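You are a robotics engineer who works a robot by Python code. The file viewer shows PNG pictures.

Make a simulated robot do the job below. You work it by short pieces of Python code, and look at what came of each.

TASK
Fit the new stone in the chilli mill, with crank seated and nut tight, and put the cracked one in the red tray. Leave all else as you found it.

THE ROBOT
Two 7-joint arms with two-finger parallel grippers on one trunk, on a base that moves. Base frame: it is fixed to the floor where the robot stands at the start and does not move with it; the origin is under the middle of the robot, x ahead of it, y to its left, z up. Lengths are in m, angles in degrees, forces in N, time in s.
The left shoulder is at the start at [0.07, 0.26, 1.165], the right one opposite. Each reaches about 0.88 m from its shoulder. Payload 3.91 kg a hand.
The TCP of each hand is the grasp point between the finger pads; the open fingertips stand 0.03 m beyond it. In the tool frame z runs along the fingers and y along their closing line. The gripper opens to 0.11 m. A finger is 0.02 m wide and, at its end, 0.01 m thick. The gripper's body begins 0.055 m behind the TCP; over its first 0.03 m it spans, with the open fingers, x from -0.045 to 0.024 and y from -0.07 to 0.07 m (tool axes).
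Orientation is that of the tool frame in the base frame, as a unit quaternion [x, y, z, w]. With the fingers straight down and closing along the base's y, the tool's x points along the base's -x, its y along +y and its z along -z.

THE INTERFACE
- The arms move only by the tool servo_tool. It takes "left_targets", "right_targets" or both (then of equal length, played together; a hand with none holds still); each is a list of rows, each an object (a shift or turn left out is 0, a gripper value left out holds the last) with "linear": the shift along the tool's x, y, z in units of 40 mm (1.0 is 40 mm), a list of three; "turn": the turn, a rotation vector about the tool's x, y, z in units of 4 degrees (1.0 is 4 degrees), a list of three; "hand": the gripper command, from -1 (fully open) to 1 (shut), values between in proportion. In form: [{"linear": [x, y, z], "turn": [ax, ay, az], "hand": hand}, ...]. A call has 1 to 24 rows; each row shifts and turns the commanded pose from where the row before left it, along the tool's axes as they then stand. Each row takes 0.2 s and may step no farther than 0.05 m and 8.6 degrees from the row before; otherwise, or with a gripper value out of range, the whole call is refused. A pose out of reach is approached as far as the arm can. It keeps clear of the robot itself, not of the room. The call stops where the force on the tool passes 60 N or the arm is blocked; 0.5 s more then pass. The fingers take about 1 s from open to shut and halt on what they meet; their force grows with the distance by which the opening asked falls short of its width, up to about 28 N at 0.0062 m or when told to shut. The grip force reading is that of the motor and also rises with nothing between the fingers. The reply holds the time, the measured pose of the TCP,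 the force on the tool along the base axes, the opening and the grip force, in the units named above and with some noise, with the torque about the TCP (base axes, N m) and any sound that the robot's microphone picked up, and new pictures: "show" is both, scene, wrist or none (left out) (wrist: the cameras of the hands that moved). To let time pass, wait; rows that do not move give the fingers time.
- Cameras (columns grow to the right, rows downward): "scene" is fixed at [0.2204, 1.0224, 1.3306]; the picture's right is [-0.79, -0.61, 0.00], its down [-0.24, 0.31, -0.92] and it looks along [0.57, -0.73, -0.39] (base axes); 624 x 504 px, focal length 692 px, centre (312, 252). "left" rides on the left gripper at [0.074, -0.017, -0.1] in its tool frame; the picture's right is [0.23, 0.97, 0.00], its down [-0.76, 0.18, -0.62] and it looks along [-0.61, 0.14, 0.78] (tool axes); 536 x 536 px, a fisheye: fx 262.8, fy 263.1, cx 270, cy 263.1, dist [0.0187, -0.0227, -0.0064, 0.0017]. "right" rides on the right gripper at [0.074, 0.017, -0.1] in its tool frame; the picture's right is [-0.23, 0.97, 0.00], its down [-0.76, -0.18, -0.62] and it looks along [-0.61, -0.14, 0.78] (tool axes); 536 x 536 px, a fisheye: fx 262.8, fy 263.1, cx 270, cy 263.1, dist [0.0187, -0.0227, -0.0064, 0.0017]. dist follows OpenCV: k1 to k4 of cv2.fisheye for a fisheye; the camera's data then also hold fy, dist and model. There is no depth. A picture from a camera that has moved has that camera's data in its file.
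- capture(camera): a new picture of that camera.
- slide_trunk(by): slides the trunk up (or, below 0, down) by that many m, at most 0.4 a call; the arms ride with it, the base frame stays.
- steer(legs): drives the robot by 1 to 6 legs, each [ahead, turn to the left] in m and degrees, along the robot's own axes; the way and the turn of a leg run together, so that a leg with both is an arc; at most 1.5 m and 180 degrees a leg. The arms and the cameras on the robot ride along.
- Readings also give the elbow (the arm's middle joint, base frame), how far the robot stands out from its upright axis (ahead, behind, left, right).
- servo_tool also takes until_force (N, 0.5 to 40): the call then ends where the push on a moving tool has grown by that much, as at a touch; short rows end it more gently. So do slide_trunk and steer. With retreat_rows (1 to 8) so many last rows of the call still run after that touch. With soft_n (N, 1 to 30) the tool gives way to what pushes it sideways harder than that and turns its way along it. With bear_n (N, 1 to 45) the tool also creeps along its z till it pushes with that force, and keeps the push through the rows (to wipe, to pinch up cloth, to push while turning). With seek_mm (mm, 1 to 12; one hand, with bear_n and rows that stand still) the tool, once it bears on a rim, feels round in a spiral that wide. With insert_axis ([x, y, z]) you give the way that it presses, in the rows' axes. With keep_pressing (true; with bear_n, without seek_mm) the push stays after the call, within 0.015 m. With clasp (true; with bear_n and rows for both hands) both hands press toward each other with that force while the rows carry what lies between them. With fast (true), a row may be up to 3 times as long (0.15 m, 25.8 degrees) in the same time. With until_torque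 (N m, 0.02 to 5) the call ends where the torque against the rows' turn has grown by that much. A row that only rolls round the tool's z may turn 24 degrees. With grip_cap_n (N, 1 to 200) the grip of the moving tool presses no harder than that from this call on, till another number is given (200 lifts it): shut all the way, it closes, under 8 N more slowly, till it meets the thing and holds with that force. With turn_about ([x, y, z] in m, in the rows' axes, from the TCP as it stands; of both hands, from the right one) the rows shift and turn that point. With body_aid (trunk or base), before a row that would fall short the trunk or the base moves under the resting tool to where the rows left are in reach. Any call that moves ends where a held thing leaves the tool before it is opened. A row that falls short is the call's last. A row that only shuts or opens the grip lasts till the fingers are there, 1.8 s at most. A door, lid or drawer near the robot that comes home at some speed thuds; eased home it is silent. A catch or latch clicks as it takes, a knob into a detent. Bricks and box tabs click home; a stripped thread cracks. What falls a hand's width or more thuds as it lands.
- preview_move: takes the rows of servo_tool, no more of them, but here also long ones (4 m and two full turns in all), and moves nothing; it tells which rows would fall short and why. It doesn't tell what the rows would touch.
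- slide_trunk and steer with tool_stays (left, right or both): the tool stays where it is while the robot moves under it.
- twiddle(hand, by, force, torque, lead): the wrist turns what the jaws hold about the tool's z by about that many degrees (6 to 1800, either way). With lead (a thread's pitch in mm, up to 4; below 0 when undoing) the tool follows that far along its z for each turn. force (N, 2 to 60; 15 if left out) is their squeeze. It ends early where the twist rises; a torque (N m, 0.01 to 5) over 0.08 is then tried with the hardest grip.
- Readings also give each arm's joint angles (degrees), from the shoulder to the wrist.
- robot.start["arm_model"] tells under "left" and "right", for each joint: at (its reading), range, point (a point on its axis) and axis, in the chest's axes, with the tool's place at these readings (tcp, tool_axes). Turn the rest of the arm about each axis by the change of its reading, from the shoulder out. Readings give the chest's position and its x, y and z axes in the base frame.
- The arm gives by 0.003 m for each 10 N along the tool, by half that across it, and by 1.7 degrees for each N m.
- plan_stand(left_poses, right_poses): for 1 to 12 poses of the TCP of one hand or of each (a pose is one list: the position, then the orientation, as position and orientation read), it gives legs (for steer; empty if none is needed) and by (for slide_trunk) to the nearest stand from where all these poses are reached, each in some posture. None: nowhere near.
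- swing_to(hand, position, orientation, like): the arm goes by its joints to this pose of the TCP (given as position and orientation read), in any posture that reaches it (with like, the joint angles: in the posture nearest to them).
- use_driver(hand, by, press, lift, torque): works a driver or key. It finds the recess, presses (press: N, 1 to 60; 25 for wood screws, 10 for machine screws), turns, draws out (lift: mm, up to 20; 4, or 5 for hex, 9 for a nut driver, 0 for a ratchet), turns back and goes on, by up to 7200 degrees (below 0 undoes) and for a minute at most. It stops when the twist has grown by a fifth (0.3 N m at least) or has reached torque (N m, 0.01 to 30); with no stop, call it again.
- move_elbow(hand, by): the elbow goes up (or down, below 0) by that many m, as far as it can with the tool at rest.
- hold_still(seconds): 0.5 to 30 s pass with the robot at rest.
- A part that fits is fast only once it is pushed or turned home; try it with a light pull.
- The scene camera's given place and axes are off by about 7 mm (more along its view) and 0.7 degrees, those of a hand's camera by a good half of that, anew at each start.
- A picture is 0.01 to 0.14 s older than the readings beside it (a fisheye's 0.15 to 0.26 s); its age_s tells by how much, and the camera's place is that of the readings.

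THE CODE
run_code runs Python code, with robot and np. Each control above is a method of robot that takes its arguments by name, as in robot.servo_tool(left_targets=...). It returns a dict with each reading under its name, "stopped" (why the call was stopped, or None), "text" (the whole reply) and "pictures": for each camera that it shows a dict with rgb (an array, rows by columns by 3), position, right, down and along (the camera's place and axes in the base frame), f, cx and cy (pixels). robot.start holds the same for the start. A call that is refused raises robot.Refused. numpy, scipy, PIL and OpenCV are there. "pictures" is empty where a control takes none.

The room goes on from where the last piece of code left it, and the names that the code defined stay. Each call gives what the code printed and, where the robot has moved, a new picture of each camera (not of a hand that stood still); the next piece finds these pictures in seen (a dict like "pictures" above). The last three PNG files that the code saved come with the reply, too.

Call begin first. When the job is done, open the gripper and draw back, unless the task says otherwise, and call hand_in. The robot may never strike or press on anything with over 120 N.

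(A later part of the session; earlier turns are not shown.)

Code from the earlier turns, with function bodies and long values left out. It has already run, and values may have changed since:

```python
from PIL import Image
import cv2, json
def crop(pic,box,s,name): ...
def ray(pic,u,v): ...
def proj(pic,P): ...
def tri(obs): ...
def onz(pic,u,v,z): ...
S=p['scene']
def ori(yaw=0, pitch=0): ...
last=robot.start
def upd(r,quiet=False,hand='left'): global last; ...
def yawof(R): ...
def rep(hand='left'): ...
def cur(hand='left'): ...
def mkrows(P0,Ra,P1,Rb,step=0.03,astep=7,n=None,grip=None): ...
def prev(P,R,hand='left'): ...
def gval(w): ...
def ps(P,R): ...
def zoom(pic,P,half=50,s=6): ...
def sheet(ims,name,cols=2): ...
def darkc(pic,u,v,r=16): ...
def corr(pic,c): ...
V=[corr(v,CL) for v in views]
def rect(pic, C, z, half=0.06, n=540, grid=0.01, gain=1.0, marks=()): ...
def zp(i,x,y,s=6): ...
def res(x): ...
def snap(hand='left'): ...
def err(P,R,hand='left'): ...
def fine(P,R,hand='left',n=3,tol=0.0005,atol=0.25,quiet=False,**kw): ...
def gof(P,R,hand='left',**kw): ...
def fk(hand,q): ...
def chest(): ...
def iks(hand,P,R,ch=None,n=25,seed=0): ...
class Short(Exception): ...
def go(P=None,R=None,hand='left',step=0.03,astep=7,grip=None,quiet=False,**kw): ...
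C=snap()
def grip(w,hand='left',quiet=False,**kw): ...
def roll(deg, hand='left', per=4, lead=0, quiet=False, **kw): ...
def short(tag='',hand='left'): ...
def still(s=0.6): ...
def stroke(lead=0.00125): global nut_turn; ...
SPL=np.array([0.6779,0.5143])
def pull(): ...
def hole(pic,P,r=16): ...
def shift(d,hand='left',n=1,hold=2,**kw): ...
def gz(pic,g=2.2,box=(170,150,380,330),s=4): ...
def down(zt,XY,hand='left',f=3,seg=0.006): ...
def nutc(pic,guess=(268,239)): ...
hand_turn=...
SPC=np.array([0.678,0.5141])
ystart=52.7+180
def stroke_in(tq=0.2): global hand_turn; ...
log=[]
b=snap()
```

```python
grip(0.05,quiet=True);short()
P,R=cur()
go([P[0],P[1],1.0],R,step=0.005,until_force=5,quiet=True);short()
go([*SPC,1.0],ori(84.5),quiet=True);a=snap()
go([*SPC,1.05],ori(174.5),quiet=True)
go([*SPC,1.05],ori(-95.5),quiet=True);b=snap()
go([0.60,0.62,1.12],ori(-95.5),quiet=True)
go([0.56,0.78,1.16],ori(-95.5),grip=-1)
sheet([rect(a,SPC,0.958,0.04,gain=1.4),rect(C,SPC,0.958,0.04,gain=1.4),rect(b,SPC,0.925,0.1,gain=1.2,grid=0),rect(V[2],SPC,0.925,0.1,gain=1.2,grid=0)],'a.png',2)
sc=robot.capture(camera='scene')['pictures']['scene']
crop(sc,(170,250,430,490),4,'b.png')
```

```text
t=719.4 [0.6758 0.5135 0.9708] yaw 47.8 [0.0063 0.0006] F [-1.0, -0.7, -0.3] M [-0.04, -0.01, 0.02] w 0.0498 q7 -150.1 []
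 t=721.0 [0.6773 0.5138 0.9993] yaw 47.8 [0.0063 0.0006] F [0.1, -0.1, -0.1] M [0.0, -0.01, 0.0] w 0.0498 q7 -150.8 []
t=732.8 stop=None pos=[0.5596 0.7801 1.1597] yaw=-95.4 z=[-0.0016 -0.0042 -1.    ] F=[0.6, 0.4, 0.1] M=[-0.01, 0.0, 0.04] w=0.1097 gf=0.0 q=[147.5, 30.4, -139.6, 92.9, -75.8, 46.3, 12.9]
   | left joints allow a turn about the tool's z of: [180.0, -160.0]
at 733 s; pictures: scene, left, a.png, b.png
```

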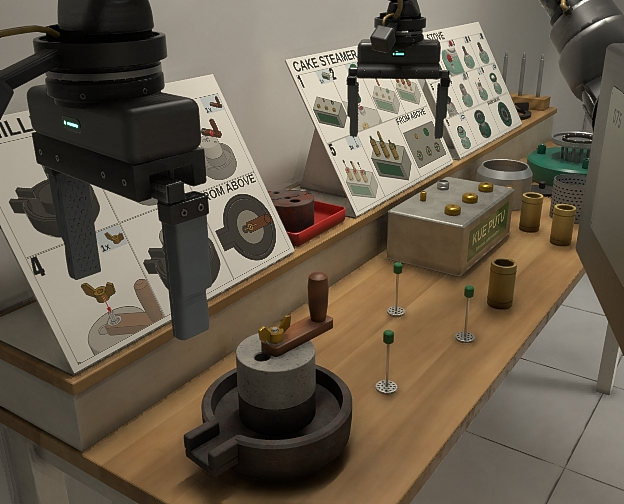

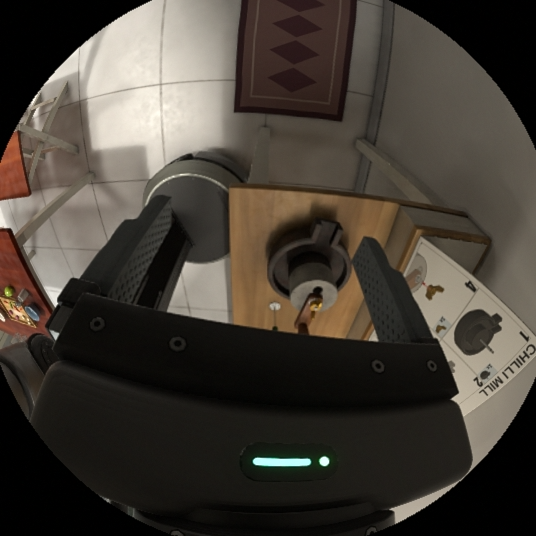

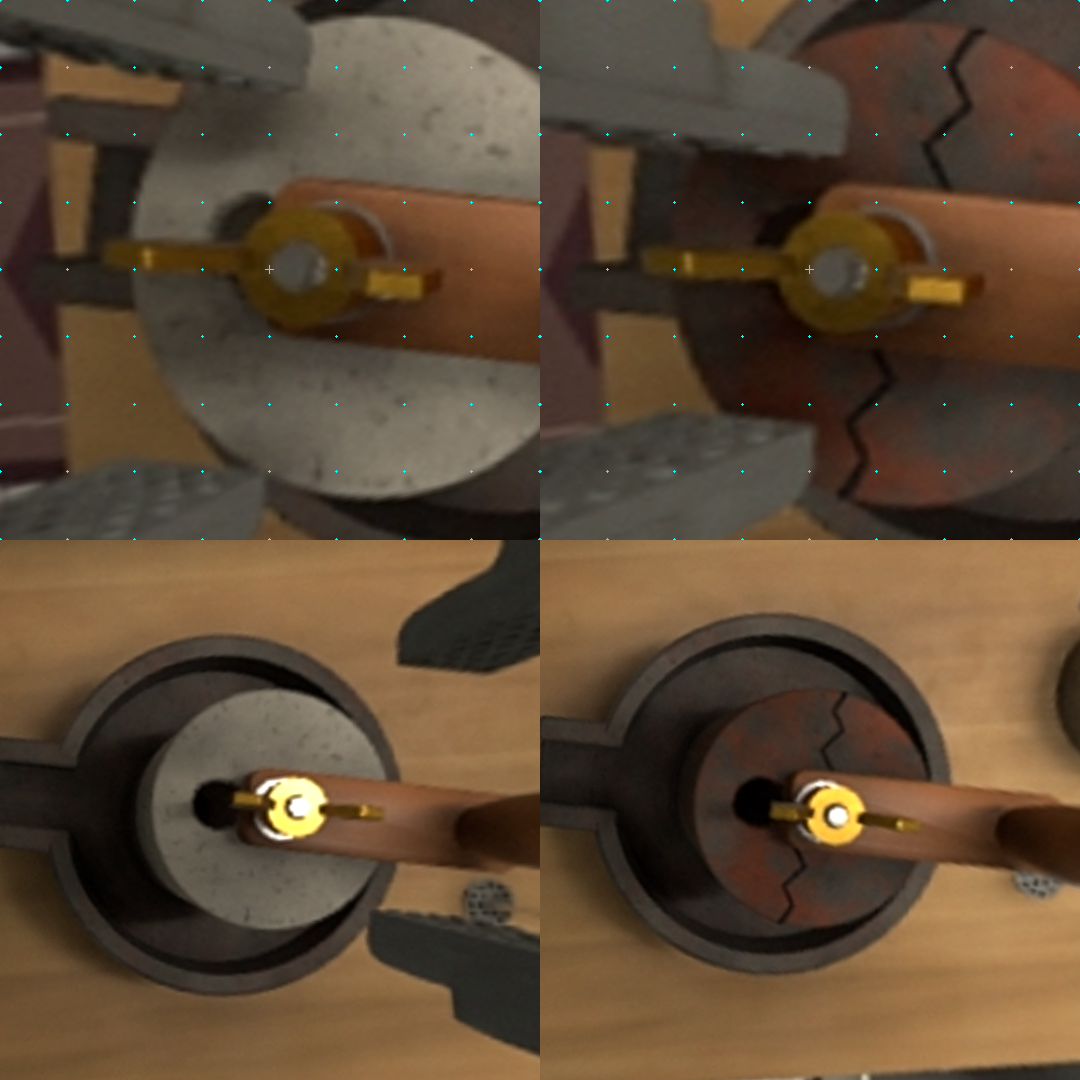

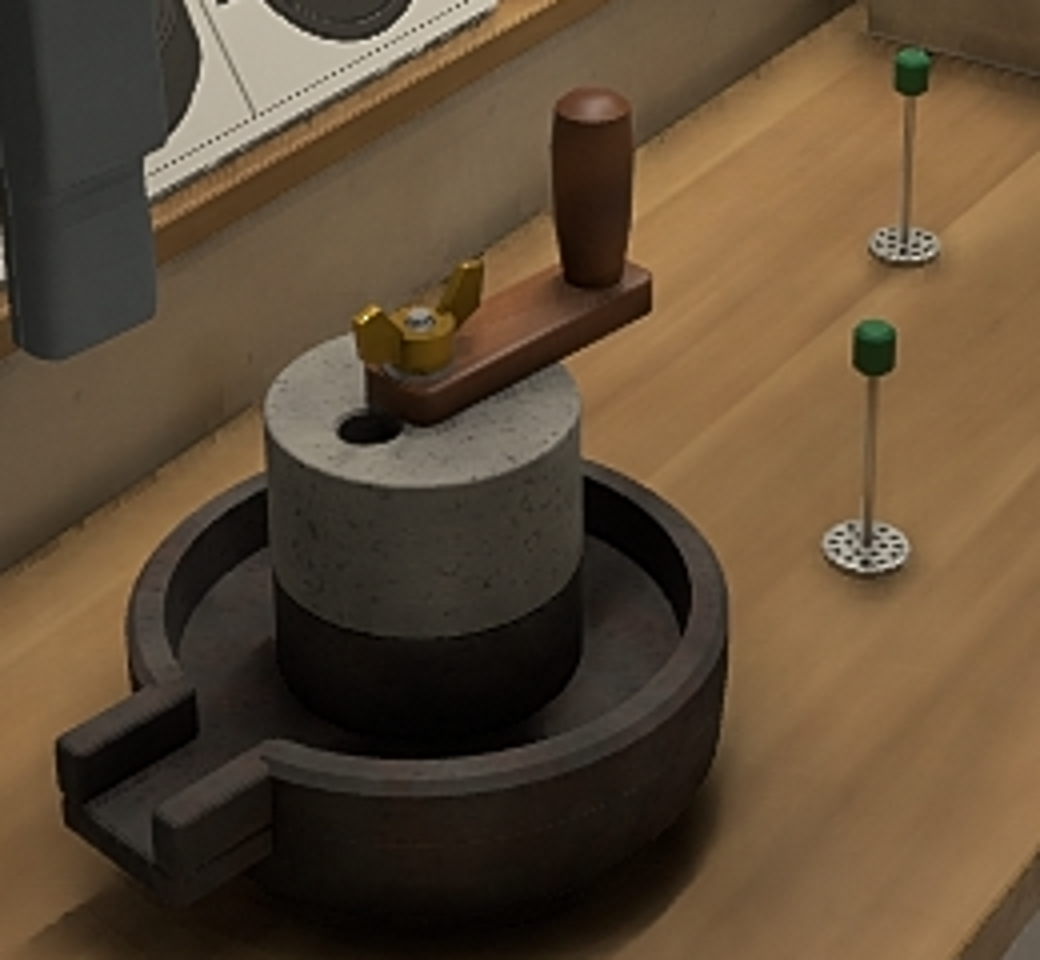

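```python
go([0.60,0.70,1.16],ori(-80),quiet=True)
upd(robot.steer(legs=[[-0.25,0]]));rep('right')
sc=robot.capture(camera='scene')['pictures']['scene']
d=np.abs(cv2.GaussianBlur(sc['rgb'].astype(np.float32),(3,3),0)-cv2.GaussianBlur(S['rgb'].astype(np.float32),(3,3),0)).max(2)
sheet([Image.fromarray(S['rgb']),Image.fromarray(sc['rgb']),Image.fromarray(np.clip(d*4,0,255).astype(np.uint8)).convert('RGB')],'a.png',2)
```

```text
t=736.4 stop=None pos=[0.3811 0.5812 1.1582] yaw=-79.7 z=[-0.0015  0.0013 -1.    ] F=[0.7, -0.7, -0.1] M=[-0.02, 0.0, 0.0] w=0.1097 gf=0.0 q=[143.8, 25.3, -128.3, 96.9, -75.0, 45.4, 43.1]
t=736.4 stop=None pos=[0.5236 0.0518 1.1195] yaw=-60.0 z=[-0.004  -0.0069 -1.    ] F=[0.5, 0.6, -0.4] M=[-0.02, 0.0, 0.02] w=0.1103 gf=0.0 q=[147.7, 40.0, -116.7, 130.0, -72.9, 41.0, -96.1]
at 736 s; pictures: scene, right, left, a.png
```

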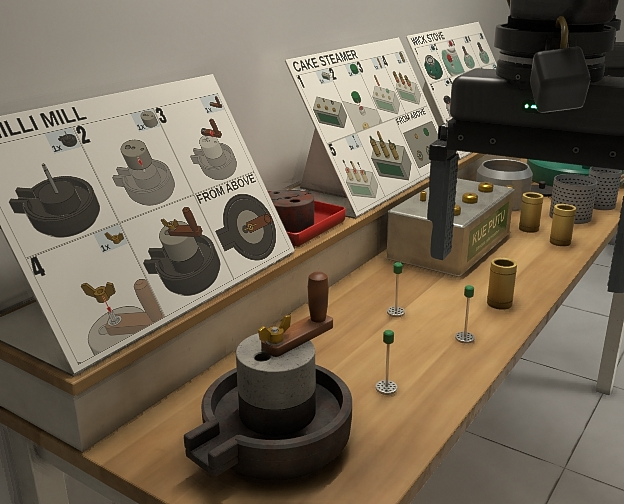

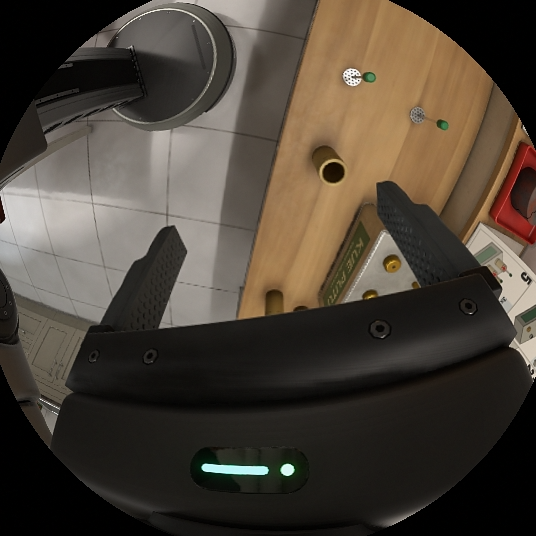

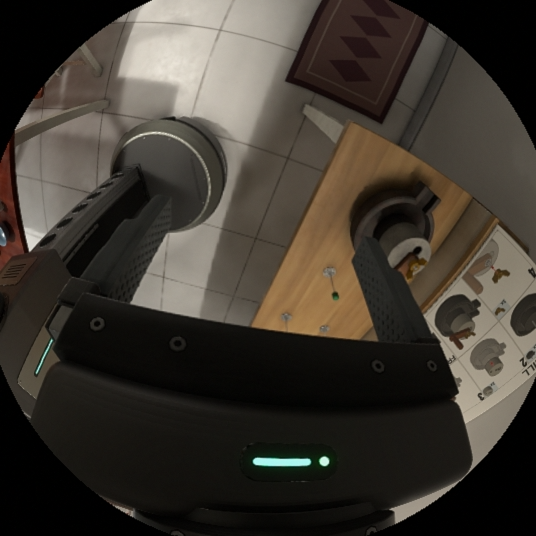

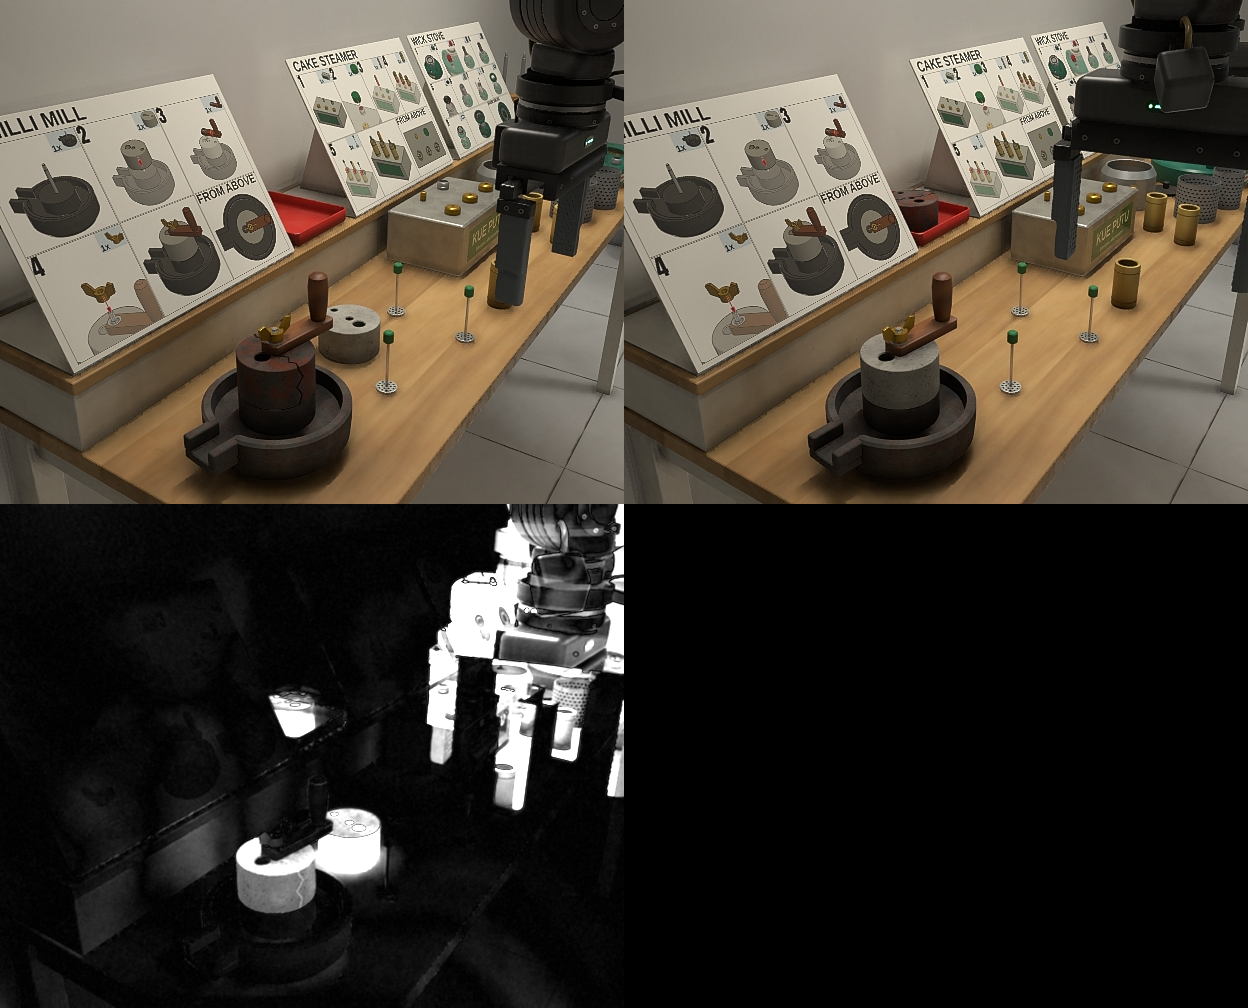

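Request:
hand_in()

```text
Handed in.
```

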